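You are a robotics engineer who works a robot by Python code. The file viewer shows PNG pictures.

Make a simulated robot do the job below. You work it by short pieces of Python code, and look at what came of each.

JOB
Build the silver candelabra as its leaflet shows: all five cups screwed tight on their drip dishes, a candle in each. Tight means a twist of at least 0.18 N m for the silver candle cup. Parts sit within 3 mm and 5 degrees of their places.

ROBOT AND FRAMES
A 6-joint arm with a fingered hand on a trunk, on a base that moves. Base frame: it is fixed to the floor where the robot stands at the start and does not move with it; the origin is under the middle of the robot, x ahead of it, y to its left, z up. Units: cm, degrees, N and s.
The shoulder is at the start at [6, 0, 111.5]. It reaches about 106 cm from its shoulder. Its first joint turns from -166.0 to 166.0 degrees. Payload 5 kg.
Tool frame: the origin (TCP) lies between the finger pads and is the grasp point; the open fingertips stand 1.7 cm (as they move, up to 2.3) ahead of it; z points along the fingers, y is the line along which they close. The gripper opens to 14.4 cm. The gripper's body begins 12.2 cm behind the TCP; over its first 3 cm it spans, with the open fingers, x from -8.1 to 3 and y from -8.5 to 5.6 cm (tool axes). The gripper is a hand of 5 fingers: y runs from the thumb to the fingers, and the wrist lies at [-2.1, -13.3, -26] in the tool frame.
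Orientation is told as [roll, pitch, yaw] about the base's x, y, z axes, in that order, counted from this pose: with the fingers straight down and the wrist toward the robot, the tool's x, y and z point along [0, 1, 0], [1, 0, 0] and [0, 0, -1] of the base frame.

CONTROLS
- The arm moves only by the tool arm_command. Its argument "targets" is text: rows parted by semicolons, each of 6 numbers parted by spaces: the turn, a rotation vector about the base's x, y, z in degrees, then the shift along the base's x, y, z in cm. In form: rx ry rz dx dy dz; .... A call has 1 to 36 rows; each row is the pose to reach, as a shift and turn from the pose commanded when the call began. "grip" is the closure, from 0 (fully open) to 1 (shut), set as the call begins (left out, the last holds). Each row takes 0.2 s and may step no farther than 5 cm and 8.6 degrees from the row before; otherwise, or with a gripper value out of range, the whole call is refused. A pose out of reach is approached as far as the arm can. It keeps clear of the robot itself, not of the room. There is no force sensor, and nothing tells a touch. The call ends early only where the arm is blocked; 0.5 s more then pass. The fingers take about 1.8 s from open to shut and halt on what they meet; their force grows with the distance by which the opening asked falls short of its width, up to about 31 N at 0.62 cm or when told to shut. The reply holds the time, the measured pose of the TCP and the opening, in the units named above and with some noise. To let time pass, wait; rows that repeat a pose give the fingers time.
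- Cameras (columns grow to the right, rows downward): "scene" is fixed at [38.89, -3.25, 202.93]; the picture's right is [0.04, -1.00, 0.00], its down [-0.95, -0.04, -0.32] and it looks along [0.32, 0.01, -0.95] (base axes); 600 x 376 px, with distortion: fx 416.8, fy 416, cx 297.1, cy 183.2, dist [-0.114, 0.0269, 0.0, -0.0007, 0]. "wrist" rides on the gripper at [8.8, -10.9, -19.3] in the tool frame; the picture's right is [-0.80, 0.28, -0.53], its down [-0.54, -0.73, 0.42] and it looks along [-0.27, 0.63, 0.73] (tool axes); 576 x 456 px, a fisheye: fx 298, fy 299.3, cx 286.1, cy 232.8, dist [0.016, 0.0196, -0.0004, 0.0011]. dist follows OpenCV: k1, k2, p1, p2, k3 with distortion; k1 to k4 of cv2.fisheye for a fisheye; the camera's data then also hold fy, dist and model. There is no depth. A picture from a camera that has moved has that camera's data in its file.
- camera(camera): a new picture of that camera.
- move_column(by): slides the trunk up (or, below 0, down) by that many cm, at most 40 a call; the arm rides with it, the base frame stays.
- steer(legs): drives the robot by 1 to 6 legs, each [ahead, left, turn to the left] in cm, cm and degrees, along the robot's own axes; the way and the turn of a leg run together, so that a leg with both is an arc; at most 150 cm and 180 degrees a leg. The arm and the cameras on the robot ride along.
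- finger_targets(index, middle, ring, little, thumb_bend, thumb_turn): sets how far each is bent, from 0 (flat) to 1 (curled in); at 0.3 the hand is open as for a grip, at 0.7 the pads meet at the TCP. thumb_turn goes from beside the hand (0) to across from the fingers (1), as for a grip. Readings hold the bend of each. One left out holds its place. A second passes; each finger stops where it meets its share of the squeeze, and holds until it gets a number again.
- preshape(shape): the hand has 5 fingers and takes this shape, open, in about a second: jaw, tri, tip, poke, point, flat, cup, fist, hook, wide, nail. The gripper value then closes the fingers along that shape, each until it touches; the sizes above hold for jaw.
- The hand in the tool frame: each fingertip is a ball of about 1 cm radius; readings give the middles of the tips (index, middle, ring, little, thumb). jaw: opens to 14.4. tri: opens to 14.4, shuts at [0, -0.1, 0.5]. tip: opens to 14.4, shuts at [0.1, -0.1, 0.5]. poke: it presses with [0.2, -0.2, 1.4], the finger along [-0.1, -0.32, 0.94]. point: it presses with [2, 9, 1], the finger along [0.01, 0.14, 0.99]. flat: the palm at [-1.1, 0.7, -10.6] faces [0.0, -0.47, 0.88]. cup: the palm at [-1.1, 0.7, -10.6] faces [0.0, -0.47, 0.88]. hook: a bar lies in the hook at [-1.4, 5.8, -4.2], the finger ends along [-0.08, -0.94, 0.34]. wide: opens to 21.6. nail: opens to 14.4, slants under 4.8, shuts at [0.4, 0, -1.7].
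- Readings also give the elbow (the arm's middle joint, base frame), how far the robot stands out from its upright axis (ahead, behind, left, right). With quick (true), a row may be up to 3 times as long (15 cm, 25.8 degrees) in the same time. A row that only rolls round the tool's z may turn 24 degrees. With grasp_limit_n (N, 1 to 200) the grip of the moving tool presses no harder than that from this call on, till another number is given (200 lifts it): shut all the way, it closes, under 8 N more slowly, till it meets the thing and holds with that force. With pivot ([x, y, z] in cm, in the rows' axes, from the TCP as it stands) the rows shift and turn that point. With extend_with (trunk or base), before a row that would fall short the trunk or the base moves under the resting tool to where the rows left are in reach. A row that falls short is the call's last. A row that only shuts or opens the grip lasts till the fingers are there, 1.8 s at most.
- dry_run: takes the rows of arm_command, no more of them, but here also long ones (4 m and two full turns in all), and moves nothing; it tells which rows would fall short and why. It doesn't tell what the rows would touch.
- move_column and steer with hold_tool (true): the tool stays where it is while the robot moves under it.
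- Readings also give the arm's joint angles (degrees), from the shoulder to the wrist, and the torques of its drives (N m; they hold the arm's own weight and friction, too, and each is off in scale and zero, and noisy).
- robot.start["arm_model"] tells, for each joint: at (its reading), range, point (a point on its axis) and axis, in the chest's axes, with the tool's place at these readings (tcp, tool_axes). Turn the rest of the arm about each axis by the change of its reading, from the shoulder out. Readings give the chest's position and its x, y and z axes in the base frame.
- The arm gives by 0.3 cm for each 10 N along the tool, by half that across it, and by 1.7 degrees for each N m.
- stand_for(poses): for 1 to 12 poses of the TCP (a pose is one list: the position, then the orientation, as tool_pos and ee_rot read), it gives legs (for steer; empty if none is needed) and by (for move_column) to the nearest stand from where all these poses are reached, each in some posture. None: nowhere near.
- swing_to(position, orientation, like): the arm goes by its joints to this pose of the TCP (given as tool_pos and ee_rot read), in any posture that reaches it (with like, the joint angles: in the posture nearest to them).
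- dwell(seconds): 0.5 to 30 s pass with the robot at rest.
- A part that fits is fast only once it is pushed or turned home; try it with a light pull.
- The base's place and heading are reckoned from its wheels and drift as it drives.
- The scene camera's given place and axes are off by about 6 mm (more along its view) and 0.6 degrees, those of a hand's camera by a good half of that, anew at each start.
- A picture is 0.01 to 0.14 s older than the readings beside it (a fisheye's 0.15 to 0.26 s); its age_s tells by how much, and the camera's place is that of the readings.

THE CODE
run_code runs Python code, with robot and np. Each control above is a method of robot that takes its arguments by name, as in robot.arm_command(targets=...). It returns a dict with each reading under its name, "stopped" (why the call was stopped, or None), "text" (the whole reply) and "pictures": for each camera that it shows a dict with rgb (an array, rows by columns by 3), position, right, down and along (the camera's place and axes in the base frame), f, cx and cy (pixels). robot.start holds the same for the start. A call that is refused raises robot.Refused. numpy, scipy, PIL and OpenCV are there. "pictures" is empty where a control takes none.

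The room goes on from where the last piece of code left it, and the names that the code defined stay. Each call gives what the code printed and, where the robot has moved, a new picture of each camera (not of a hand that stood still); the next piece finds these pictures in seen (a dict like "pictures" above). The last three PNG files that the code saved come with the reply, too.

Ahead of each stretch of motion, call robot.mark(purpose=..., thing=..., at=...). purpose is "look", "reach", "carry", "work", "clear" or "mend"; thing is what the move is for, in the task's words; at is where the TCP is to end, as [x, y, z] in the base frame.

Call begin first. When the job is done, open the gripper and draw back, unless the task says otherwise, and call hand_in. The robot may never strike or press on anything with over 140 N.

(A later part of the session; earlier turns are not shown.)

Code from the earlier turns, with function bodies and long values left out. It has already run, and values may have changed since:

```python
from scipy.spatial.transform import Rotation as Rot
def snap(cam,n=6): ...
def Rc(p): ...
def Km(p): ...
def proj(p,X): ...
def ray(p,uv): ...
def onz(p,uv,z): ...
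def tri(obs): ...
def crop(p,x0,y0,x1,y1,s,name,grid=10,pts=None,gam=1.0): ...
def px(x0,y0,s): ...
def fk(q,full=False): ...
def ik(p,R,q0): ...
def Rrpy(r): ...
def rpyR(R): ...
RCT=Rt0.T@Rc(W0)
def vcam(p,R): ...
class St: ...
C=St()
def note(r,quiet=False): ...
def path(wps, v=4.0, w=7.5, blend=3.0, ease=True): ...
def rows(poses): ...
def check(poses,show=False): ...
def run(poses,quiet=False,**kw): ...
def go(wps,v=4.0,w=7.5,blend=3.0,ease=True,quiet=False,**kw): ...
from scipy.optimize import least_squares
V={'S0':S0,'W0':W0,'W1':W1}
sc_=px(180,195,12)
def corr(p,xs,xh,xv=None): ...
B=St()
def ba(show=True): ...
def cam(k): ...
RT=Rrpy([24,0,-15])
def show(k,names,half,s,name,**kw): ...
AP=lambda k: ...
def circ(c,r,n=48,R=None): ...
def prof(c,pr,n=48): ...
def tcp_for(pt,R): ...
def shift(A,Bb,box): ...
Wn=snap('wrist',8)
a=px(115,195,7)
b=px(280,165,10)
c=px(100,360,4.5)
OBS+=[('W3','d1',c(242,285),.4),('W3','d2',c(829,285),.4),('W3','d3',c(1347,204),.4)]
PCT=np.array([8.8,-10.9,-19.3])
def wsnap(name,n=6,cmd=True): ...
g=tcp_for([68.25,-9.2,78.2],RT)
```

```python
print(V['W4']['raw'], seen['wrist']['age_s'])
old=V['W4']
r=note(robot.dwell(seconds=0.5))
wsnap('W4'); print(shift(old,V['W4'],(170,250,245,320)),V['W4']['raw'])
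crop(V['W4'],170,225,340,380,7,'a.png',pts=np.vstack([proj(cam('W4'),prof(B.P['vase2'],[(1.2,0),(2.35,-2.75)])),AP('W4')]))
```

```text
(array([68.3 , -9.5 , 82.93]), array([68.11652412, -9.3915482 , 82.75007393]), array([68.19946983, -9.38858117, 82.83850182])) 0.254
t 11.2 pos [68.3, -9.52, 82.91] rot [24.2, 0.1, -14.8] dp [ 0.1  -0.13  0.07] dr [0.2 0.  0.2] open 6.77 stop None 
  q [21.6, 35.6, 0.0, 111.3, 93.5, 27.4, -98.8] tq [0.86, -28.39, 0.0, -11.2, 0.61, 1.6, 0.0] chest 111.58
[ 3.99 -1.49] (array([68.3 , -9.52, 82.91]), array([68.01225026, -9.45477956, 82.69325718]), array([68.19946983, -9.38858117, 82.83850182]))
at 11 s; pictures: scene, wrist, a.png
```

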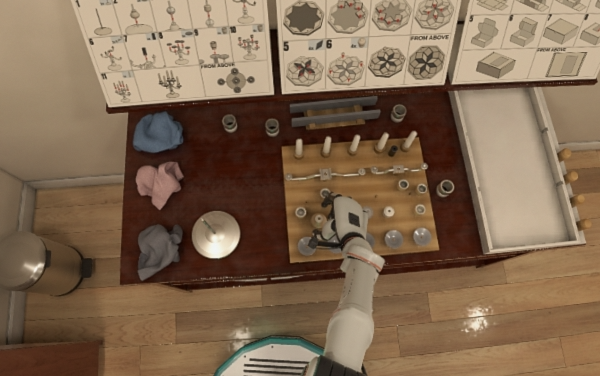

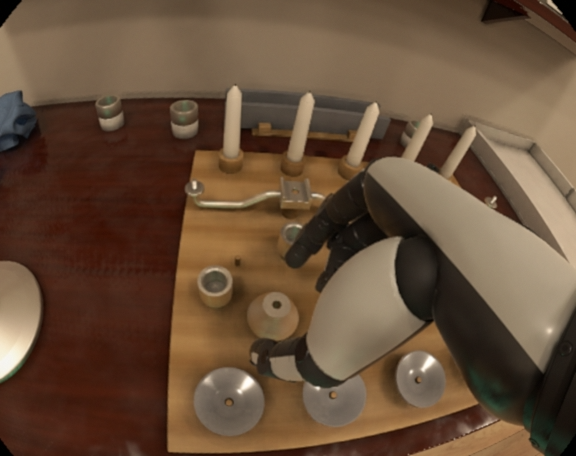

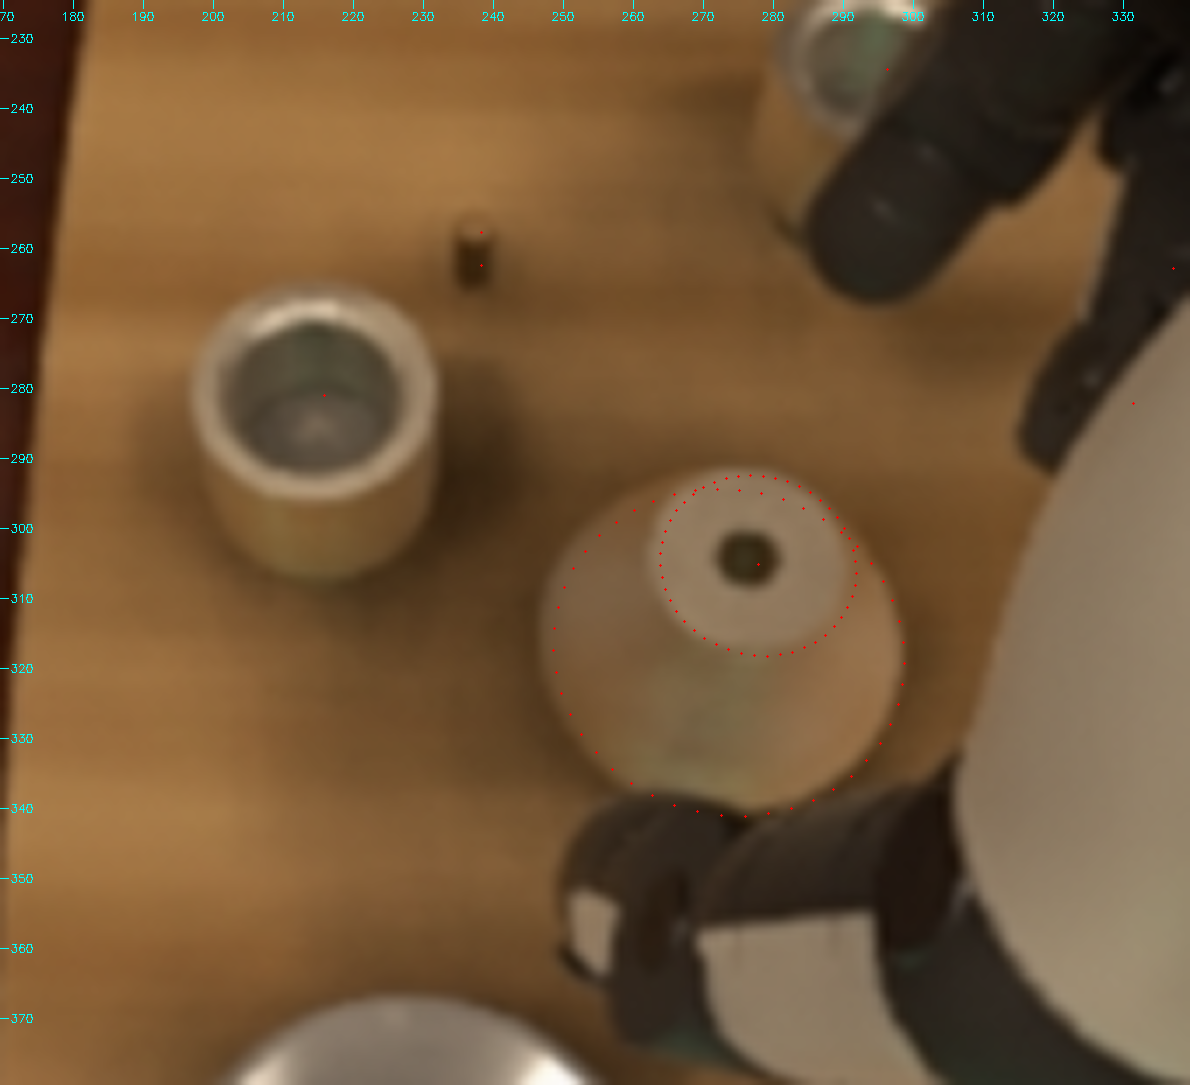

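```python
import inspect
SIGV={'W2':(.3,.3),'W0':(.1,.1),'W1':(.1,.12),'W3':(.08,.1)}
def ba(show=False,only=None):
    names=sorted({o[1] for o in OBS}); names=[n for n in names if sum(o[1]==n for o in OBS)>1]
    wv=[k for k in V if V[k]['model']=='fisheye' and any(o[0]==k for o in OBS)]
    X0=[B.P[n] if n in B.P else tri([(V[o[0]],o[2]) for o in OBS if o[1]==n])[0] for n in names]
    ix={n:i for i,n in enumerate(names)}
    by={k:[o for o in OBS if o[0]==k and o[1] in ix] for k in V}
    by={k:([ix[o[1]] for o in os],np.array([o[2] for o in os]),np.array([o[3] for o in os])[:,None]) for k,os in by.items() if os}
    sv=np.array([[SIGV.get(k,(.07,.08))[0]]*3+[SIGV.get(k,(.07,.08))[1]]*3 for k in wv])
    def f(x):
        xs=x[:6];xh=x[6:12];xv=x[12:12+6*len(wv)].reshape(-1,6);P=x[12+6*len(wv):].reshape(-1,3)
        r=[xs/np.array([.4,.4,.7,.4,.4,.4]),xh/np.array([.25,.25,.35,.25,.25,.25]),(xv/sv).ravel()]
        for k,(ii,uv,sg) in by.items():
            cm=corr(V[k],xs,xh,xv[wv.index(k)] if k in wv else None)
            r.append(((proj(cm,P[ii])-uv)/sg).ravel())
        return np.concatenate(r)
    x0=np.r_[B.xs,B.xh,np.ravel([B.xv.get(k,np.zeros(6)) for k in wv]),np.ravel(X0)]
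    s=least_squares(f,x0,loss='soft_l1',f_scale=2,max_nfev=25); x=s.x
    B.xs=x[:6];B.xh=x[6:12];B.xv={k:x[12+6*i:18+6*i] for i,k in enumerate(wv)}
    P=x[12+6*len(wv):].reshape(-1,3); B.P={n:P[i] for n,i in ix.items()}
    cov=np.linalg.inv(s.jac.T@s.jac); sd=np.sqrt(np.diag(cov)); B.sd={n:sd[12+6*len(wv)+3*i:][:3] for n,i in ix.items()}
    print('xs',B.xs.round(2),'xh',B.xh.round(2),'sd',sd[6:12].round(2),'rms',np.sqrt(np.mean(s.fun**2)).round(2))
    for o in OBS:
        if o[1] in ix:
            e=proj(cam(o[0]),B.P[o[1]])[0]-o[2]
            if np.linalg.norm(e)>2.5*o[3]: print('  out',o[0],o[1],e.round(1))
    for n in (names if show else (only or [])): print(n,B.P[n].round(2),B.sd[n].round(2))
def path(wps,v=4.0,w=7.5,blend=3.0,ease=True):
    P=[C.p]+[np.array(a,float) for a,b in wps]; Rs=[C.R]+[b if np.ndim(b)==2 else Rrpy(b) for a,b in wps]
    vs=np.broadcast_to(v,len(wps))
    dP=[P[0]];dR=[Rs[0]];
    for i in range(len(P)-1):
        rv=Rot.from_matrix(Rs[i+1]@Rs[i].T).as_rotvec()
        L=max(np.linalg.norm(P[i+1]-P[i])/vs[i],np.degrees(np.linalg.norm(rv))/w); n=max(1,int(np.ceil(L*20)))
        for k in range(1,n+1):
            dP.append(P[i]+(P[i+1]-P[i])*k/n); dR.append(Rot.from_rotvec(rv*k/n).as_matrix()@Rs[i])
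    dP=np.array(dP); N=len(dP)-1
    h=int(blend/max(vs)*20)
    if h>0 and len(wps)>1:
        Q=dP.copy()
        for i in range(N+1):
            k=min(h,i,N-i); Q[i]=dP[i-k:i+k+1].mean(0)
        dP=Q
    n=max(1,int(np.ceil(N/20)))
    if ease is True: wts=np.r_[0.5,np.ones(n-1),0.55,0.2,0.04,0.004] if n>1 else np.array([.5,.4,.09,.01])
    elif ease==2: wts=np.r_[0.5,np.ones(n-1),0.55,0.2] if n>1 else np.array([.65,.35])
    else: wts=np.ones(n)
    s=np.cumsum(wts)/wts.sum()*N
    out=[]
    for x in s:
        i=min(int(x),N-1); f=x-i
        out.append((dP[i]*(1-f)+dP[i+1]*f, Rot.from_rotvec(f*Rot.from_matrix(dR[i+1]@dR[i].T).as_rotvec()).as_matrix()@dR[i]))
    return out
a=px(170,225,7)
OBS+=[('W4','c1',a(314,391),.4),('W4','vase2',a(747,559),.3),('W4','p1t',a(473,228),.7)]
ba(only=['vase2','c1','c2','d1','bFL','bBL','rodtop','ball']); print({k:v.round(2) for k,v in B.xv.items()})
```

```text
xs [ 0.19  0.02  0.31 -0.21  0.17 -0.6 ] xh [ 0.05  0.03  0.09  0.19 -0.    0.13] sd [0.21 0.16 0.2  0.17 0.15 0.14] rms 0.31
vase2 [68.44 -9.15 80.85] [0.2  0.21 0.35]
c1 [70.29 -3.56 80.38] [0.2  0.22 0.32]
c2 [ 76.64 -10.72  80.44] [0.22 0.22 0.32]
d1 [60.28 -5.96 78.32] [0.18 0.22 0.31]
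bFL [55.3  -1.1  76.64] [0.21 0.26 0.36]
bBL [93.06  3.82 76.77] [0.3  0.26 0.36]
rodtop [62.9  22.33 97.06] [0.21 0.34 0.32]
ball [ 71.64 -23.89  78.42] [0.42 0.29 0.62]
{'W0': array([-0.02,  0.01,  0.02, -0.01,  0.01,  0.01]), 'W1': array([ 0.03, -0.  ,  0.02, -0.01, -0.04,  0.04]), 'W2': array([ 0.02,  0.08,  0.31,  0.04, -0.19,  0.31]), 'W3': array([-0.03,  0.02, -0.05,  0.04,  0.03, -0.08]), 'W4': array([ 0.02, -0.02,  0.01, -0.01, -0.01, -0.01])}
at 11 s; pictures: none, as the robot has not moved
```

```python
g=tcp_for([68.42,-9.15,78.3],RT)
robot.mark(purpose='reach',thing='silver vase-shaped stem part',at=g.tolist())
r=go([(g,RT)],v=2.2,ease=2)
def grip(gv,lim=None,quiet=False):
    kw={} if lim is None else {'grasp_limit_n':lim}
    return note(robot.arm_command(targets='0 0 0 0 0 0',grip=gv,**kw),quiet)
p=robot.camera(camera='wrist')['pictures']['wrist']; crop(p,225,235,335,345,6,'b.png')
r=grip(1.0,12); print(r['fingertips'])
wsnap('W5')
crop(V['W5'],225,235,335,345,9,'a.png',pts=np.vstack([proj(cam('W5'),prof(B.P['vase2'],[(1.2,0),(2.35,-2.75)])),AP('W5')]))
```

```text
t 12.3 pos [68.29, -9.45, 78.81] rot [24.3, 0.1, -14.8] dp [-0.08 -0.11  0.07] dr [0.3 0.  0.2] open 6.77 stop None 
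  q [21.5, 41.1, 0.0, 109.8, 101.8, 28.6, -108.5] tq [1.36, -29.31, 0.64, -9.79, 0.42, 1.71, 0.05] chest 111.58
t 14.2 pos [68.27, -9.43, 78.77] rot [24.2, 0.1, -14.8] dp [-0.1  -0.09  0.03] dr [0.2 0.  0.2] open 4.21 stop None 
  q [21.5, 41.1, 0.0, 109.8, 102.0, 28.5, -108.7] tq [0.97, -30.11, 0.15, -10.6, 0.67, 1.94, 0.04] chest 111.58
[[-0.1, 3.06, 0.55], [-1.23, -0.49, -7.35], [-3.51, -1.03, -8.57], [-5.1, -1.01, -9.41], [0.0, -3.13, 0.45]]
at 14 s; pictures: scene, wrist, b.png, a.png
```

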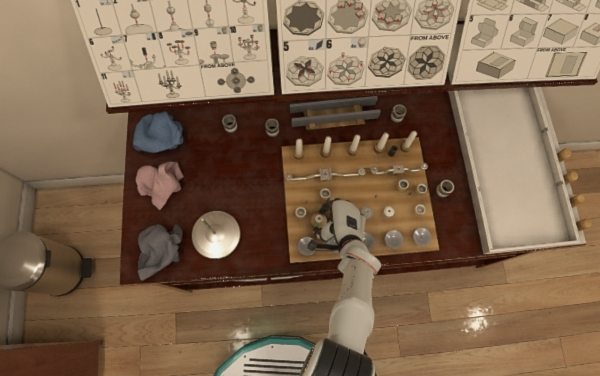

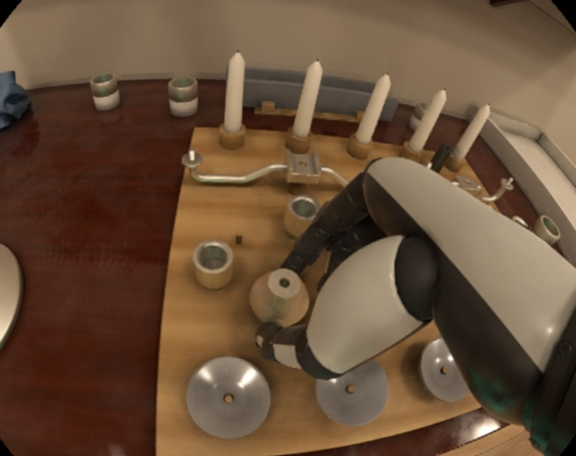

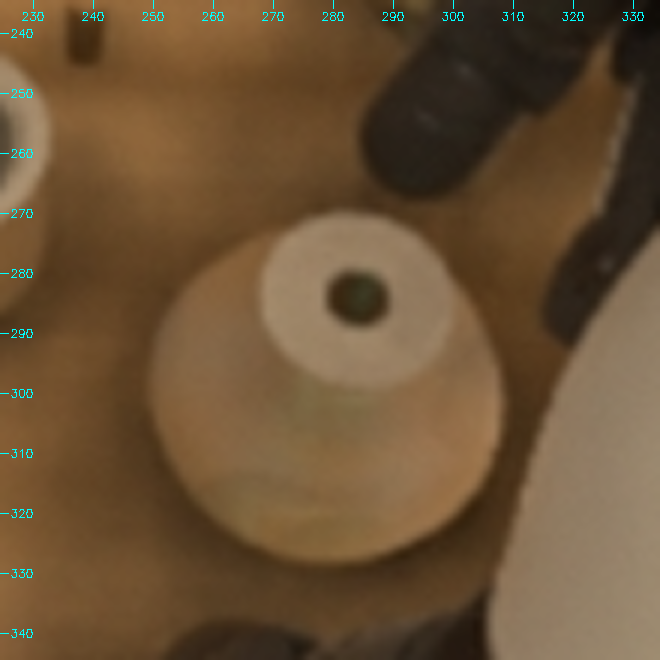

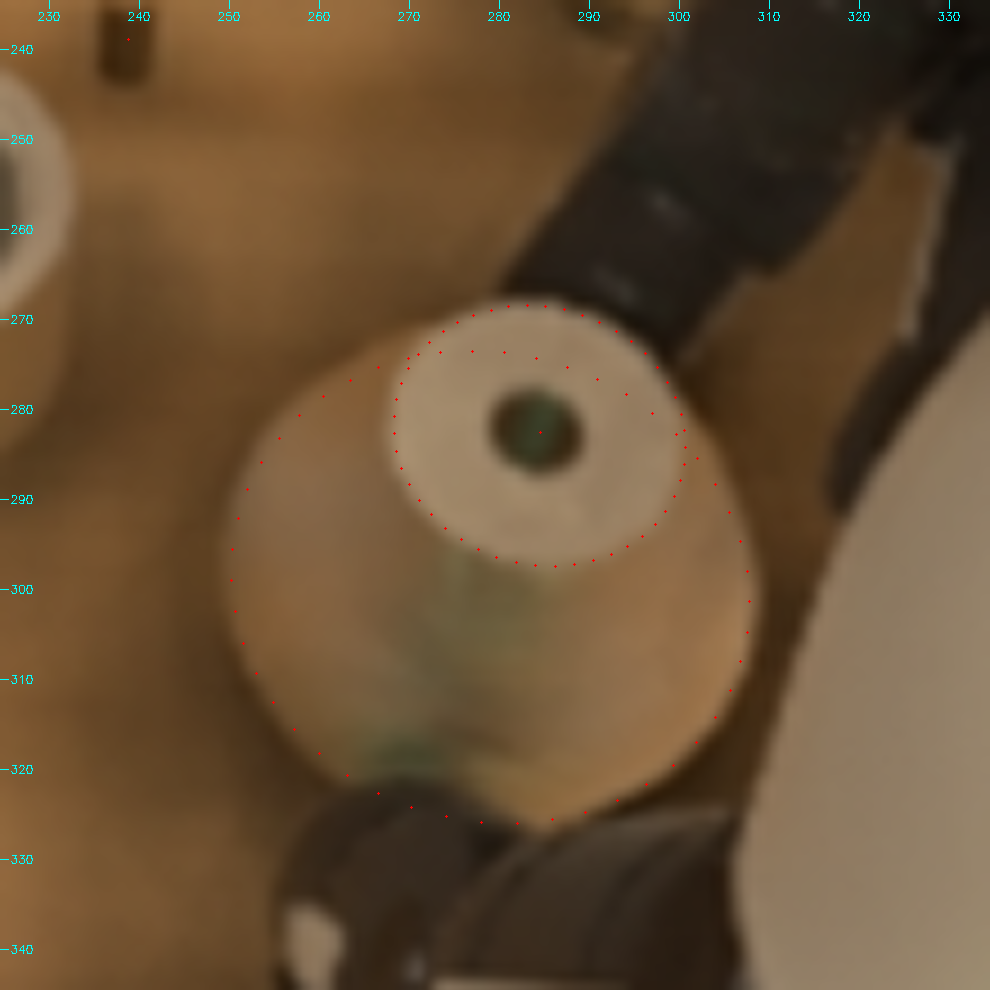

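```python
a=px(225,235,9)
OBS+=[('W5','vase3',a(536,432),.3)]
crop(V['W5'],150,120,335,300,6,'b.png',pts=AP('W5'))
crop(V['W5'],170,340,480,445,4.5,'c.png',pts=AP('W5'))
robot.mark(purpose='carry',thing='silver vase-shaped stem part',at=[62.85,22.1,80.5])
r=go([(C.p+[0,0,7],RT),((65,2,99.5),RT),((63.5,10,101),RT)],v=4,blend=4)
wsnap('W6'); print(r['fingertips'])
crop(V['W6'],110,235,335,400,6,'a.png',pts=AP('W6'))
```

```text
t 17.0 pos [63.55, 9.97, 101.06] rot [24.0, -0.1, -14.9] dp [ 0.05 -0.03  0.06] dr [-0.  -0.1  0.1] open 4.08 stop None 
  q [-1.8, 4.7, 0.0, 123.9, 39.1, 13.7, -17.5] tq [0.99, -21.05, 0.45, -15.31, 0.5, -1.5, 0.02] chest 111.59
[[0.03, 3.0, 0.6], [-1.17, -0.35, -8.3], [-3.54, -0.71, -9.35], [-5.19, -0.78, -9.99], [0.0, -3.13, 0.45]]
at 17 s; pictures: scene, wrist, b.png, c.png, a.png
```

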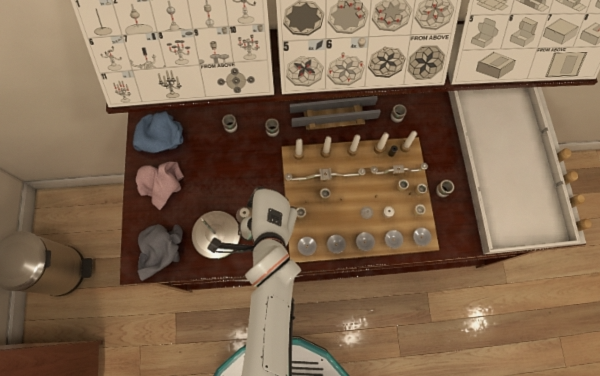

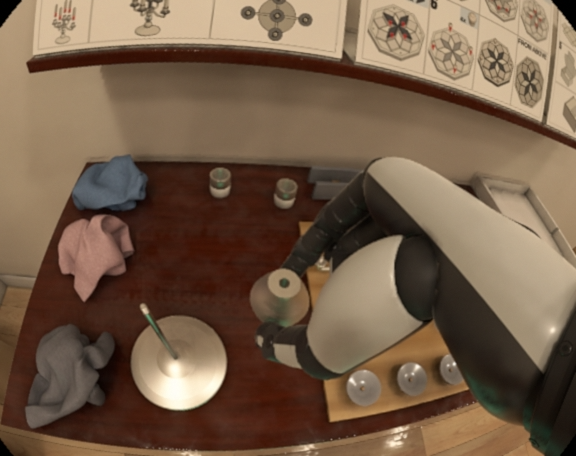

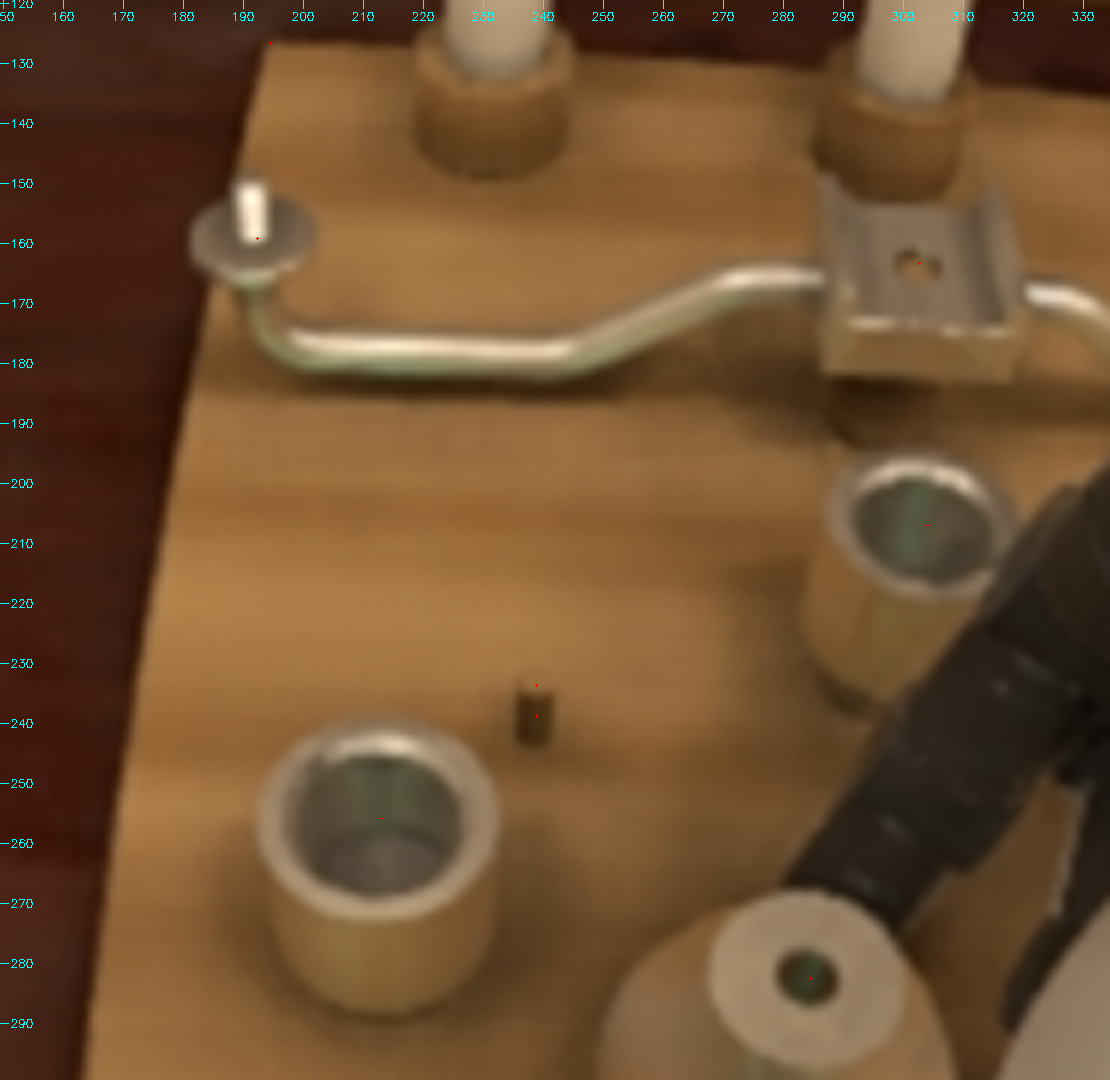

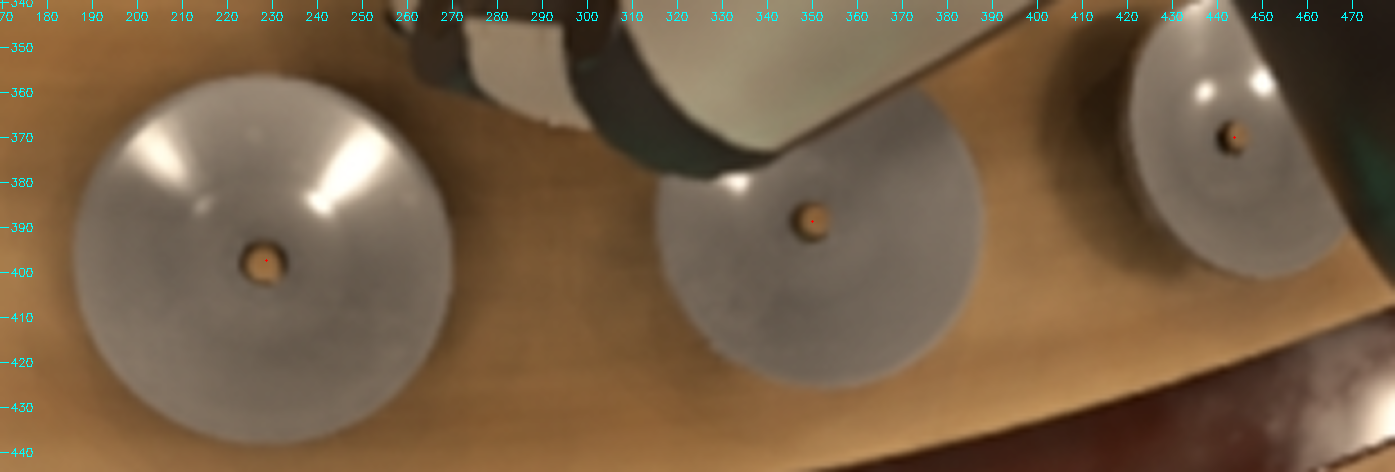

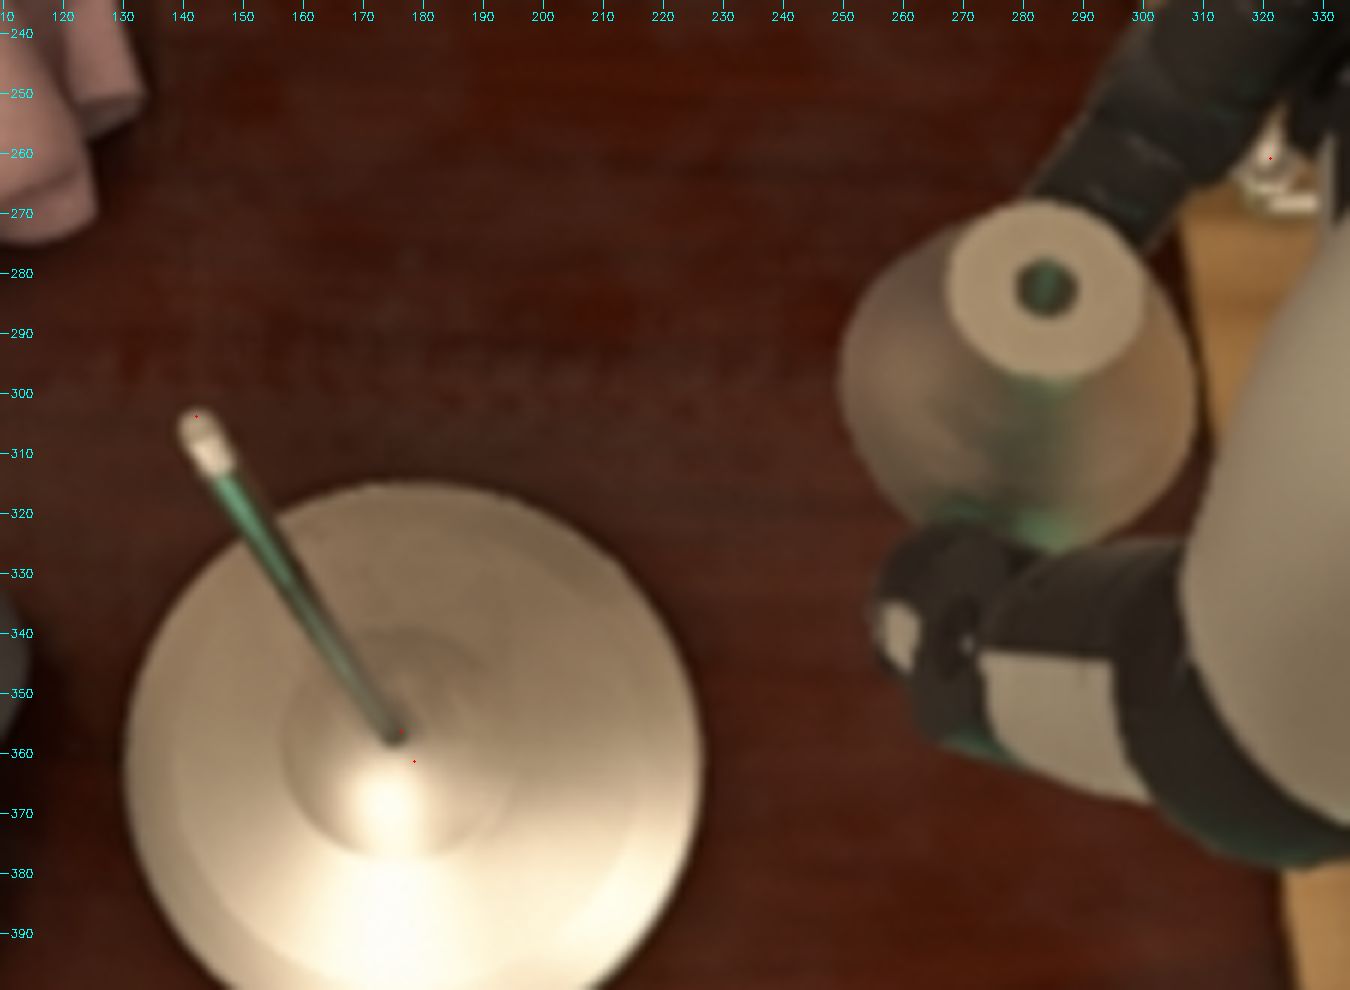

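```python
b=px(150,120,6); c=px(170,340,4.5); a=px(110,235,6)
OBS+=[('W5','c1',b(379,820),.5),('W5','L_l',b(254,238),.5),('W5','L_c',b(918,266),.5),('W5','bBL',b(268,43),.5),('W5','d1',c(264,262),.4),('W5','d2',c(811,221),.4),('W5','d3',c(1232,137),.4)]
crop(V['W6'],130,295,190,365,16,'a.png',pts=AP('W6'),grid=5)
crop(V['W6'],315,345,475,430,8,'b.png',pts=AP('W6'))
for yaw in [-15,-25,-35,-45,0,15,30]:
    R=Rrpy([24,0,yaw]); q=C.q
    out=[]
    for z in [101,95,88,81]:
        q,e=ik(np.array([62.9,22.2,z]),R,q); out.append(q[4:].round(0).tolist())
    print(yaw,out)
```

```text
-15 [[-23.0, 11.0, 57.0], [-85.0, 4.0, 123.0], [-163.0, 11.0, 198.0], [-175.0, 21.0, 205.0]]
-25 [[-57.0, 19.0, 97.0], [-86.0, 15.0, 129.0], [-125.0, 17.0, 168.0], [-147.0, 24.0, 188.0]]
-35 [[-67.0, 30.0, 111.0], [-83.0, 26.0, 131.0], [-106.0, 26.0, 156.0], [-126.0, 29.0, 176.0]]
-45 [[-70.0, 41.0, 118.0], [-80.0, 37.0, 132.0], [-94.0, 35.0, 151.0], [-109.0, 35.0, 167.0]]
0 [[42.0, 17.0, -25.0], [75.0, 13.0, -57.0], [119.0, 15.0, -102.0], [139.0, 22.0, -126.0]]
15 [[48.0, 33.0, -53.0], [63.0, 29.0, -67.0], [83.0, 27.0, -88.0], [100.0, 29.0, -107.0]]
30 [[43.0, 49.0, -68.0], [52.0, 44.0, -76.0], [63.0, 41.0, -88.0], [73.0, 39.0, -100.0]]
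at 17 s; pictures: a.png, b.png
```

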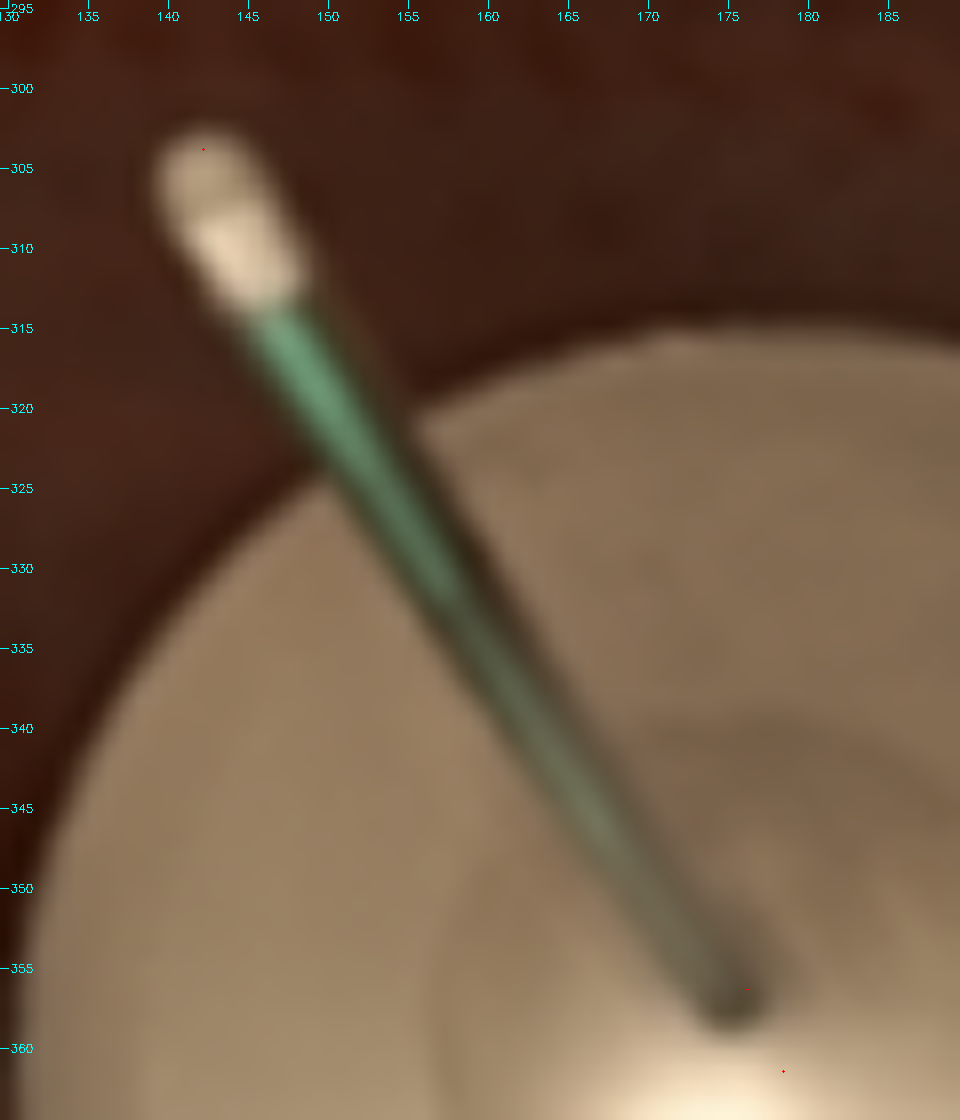

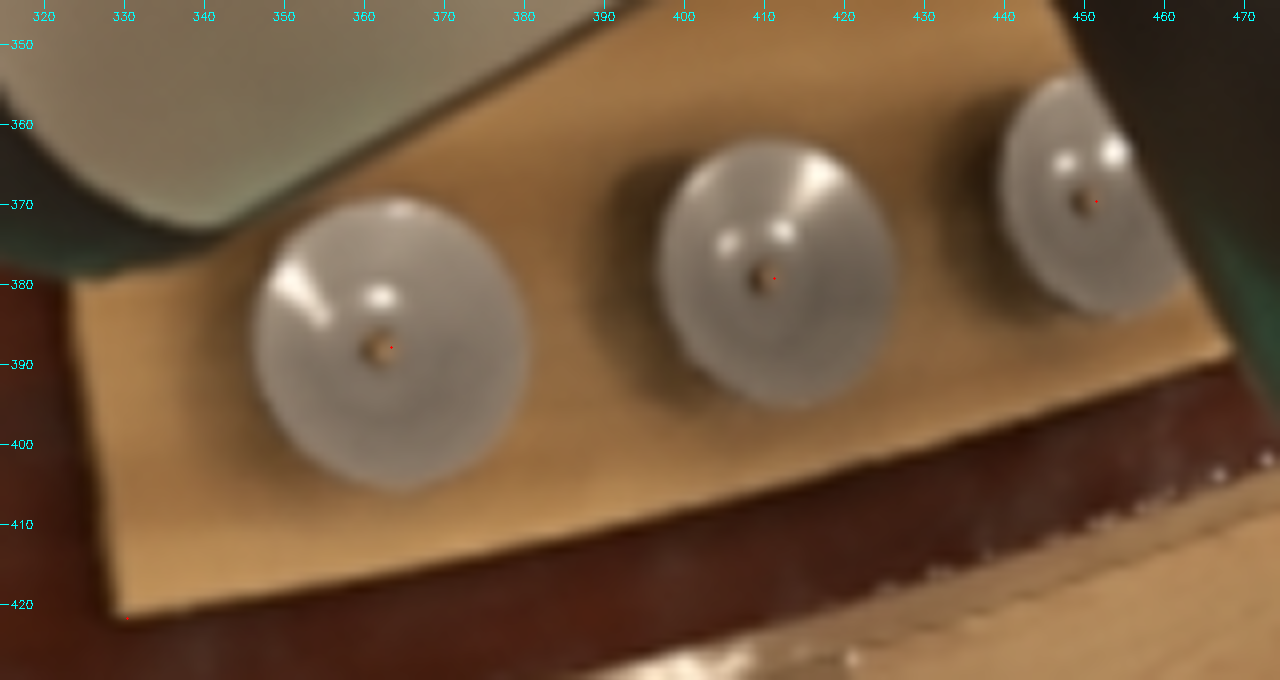

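```python
a=px(130,295,16); b=px(315,345,8)
OBS[:]=[o for o in OBS if not(o[1] in('rodtop','foot') )]
OBS+=[('W6','rodtop',a(205,177),.3),('S0','rodtop',sc_(257,286),.7),('W1','rodtop',px(15,250,8)(319,98),.6),('W6','rodbot',a(727,990),.6),('W6','d1',b(379,351),.4),('W6','d2',b(764,279),.4),('W6','d3',b(1086,201),.4),('W6','bFL',b(116,620),.5)]
ba(only=['rodtop','rodbot','vase2'])
RI=Rrpy([24,0,30]); side=np.array([.5,-.866,0])
rod=B.P['rodtop'].copy()
tgt=tcp_for(rod+3.4*side+[0,0,2.3],RI)
pp=path([(tgt+2*side,RI),(tgt,RI)],v=3,w=7); check(pp,True)
r=run(pp)
wsnap('W7'); V['S7']=snap('scene',6)
crop(V['W7'],205,255,325,400,9,'a.png',pts=AP('W7'))
crop(V['S7'],180,190,270,270,10,'b.png',pts=AP('S7'))
```

```text
xs [ 0.18  0.04  0.22 -0.18  0.16 -0.63] xh [ 0.01 -0.01  0.07  0.22  0.1   0.06] sd [0.2  0.16 0.2  0.15 0.13 0.13] rms 0.32
rodtop [62.81 22.22 97.03] [0.17 0.22 0.28]
rodbot [62.92 22.22 78.5 ] [0.19 0.25 0.4 ]
vase2 [68.47 -9.13 80.89] [0.19 0.2  0.32]
check: rows 12 max step 12.7 end [ -2.  23.   0. 102.  42.  51. -72.] min|J6| 16.0 ok
t 19.7 pos [64.67, 19.1, 99.71] rot [24.0, -0.1, 29.7] dp [ 0.06 -0.01 -0.05] dr [ 0.  -0.1 -0.3] open 4.05 stop None 
  q [-1.6, 22.7, 0.0, 101.8, 42.4, 51.0, -71.6] tq [1.34, -27.42, 0.16, -14.53, 2.11, 0.84, -0.01] chest 111.59
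at 20 s; pictures: scene, wrist, a.png, b.png
```

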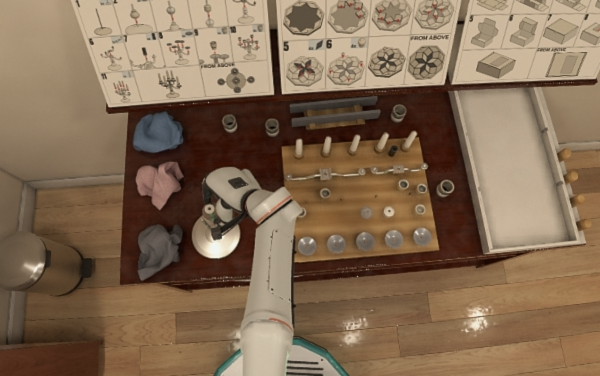

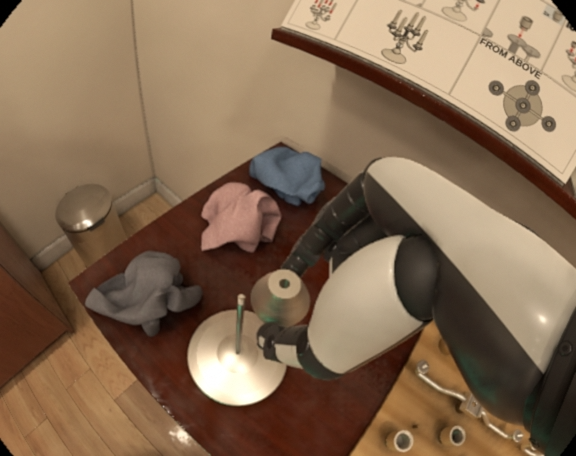

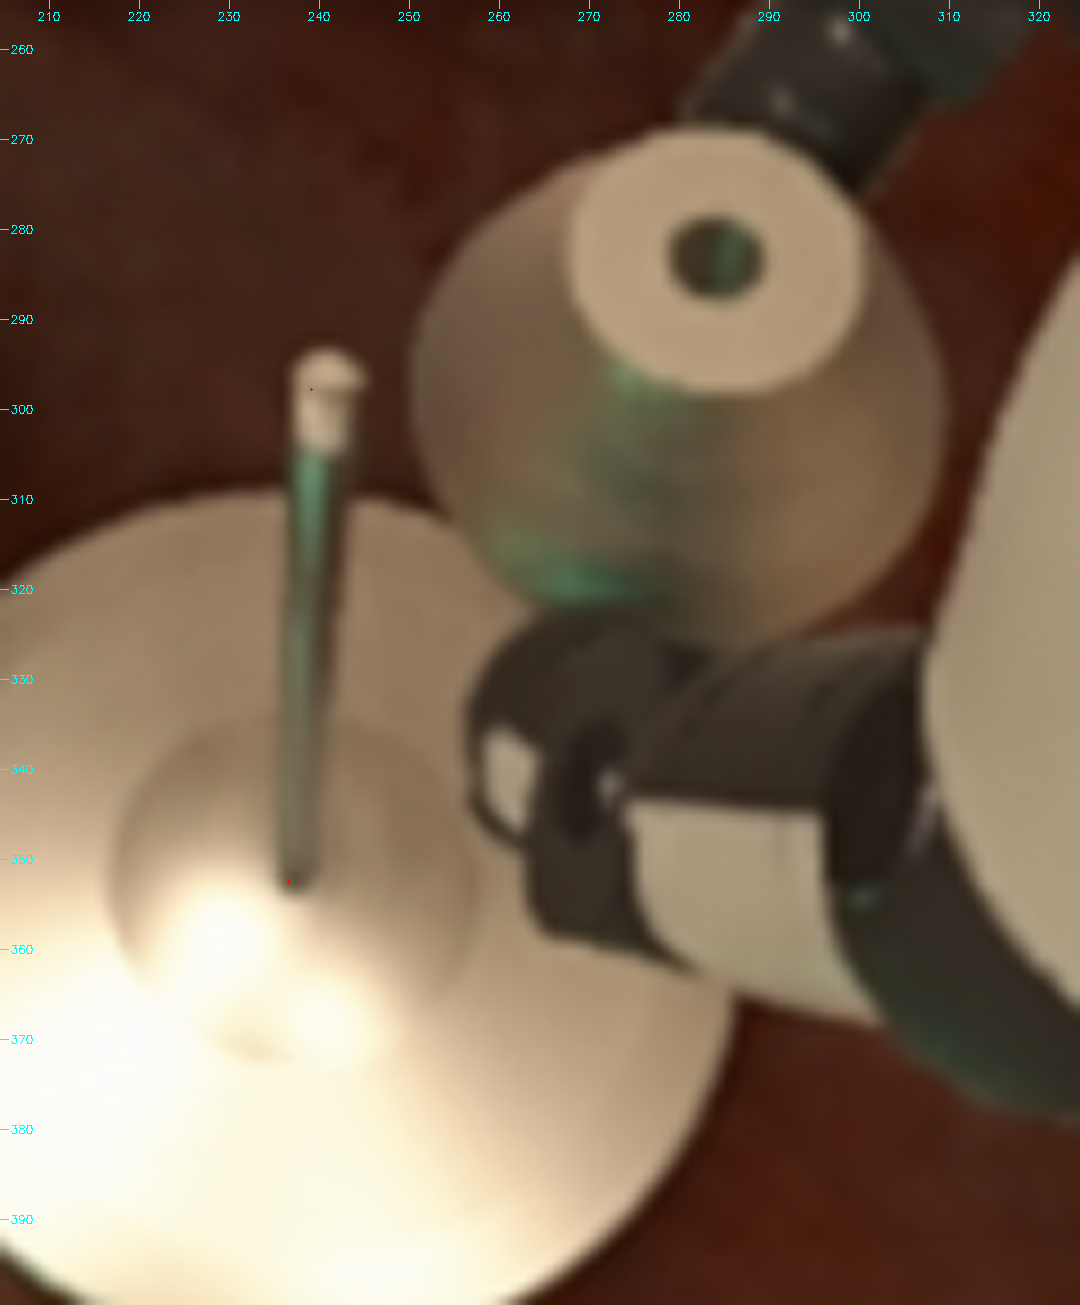

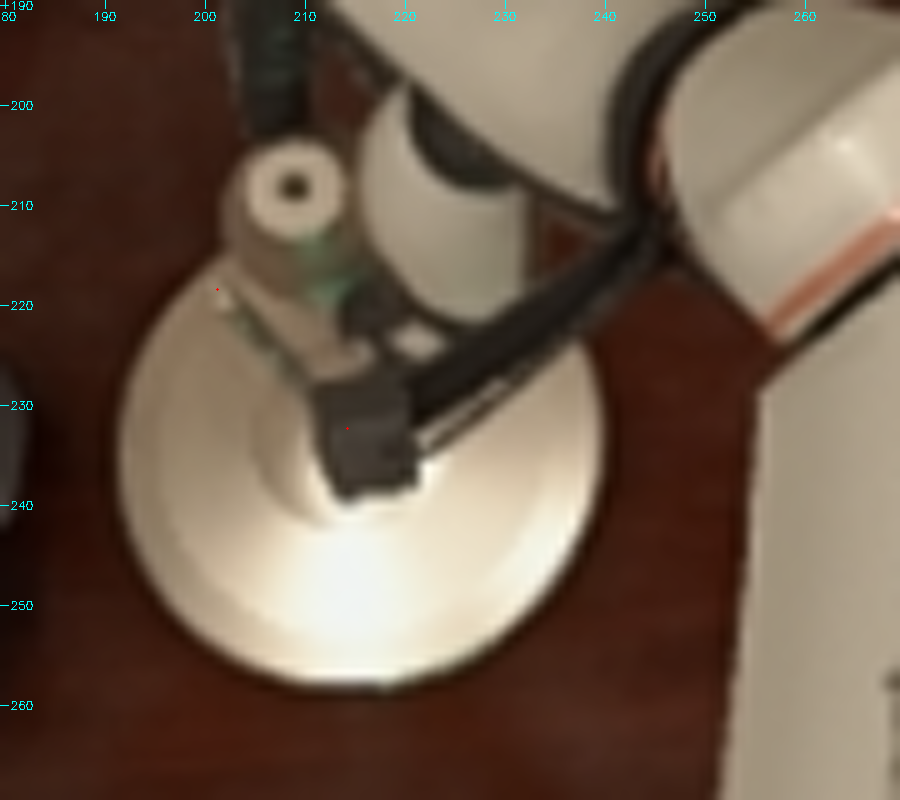

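```python
crop(V['W7'],228,268,298,312,20,'a.png',grid=5)
crop(V['S7'],195,198,222,228,32,'b.png',grid=5)
crop(V['W7'],375,350,535,456,8,'c.png',pts=AP('W7'))
```

```text
at 20 s; pictures: a.png, b.png, c.png
```

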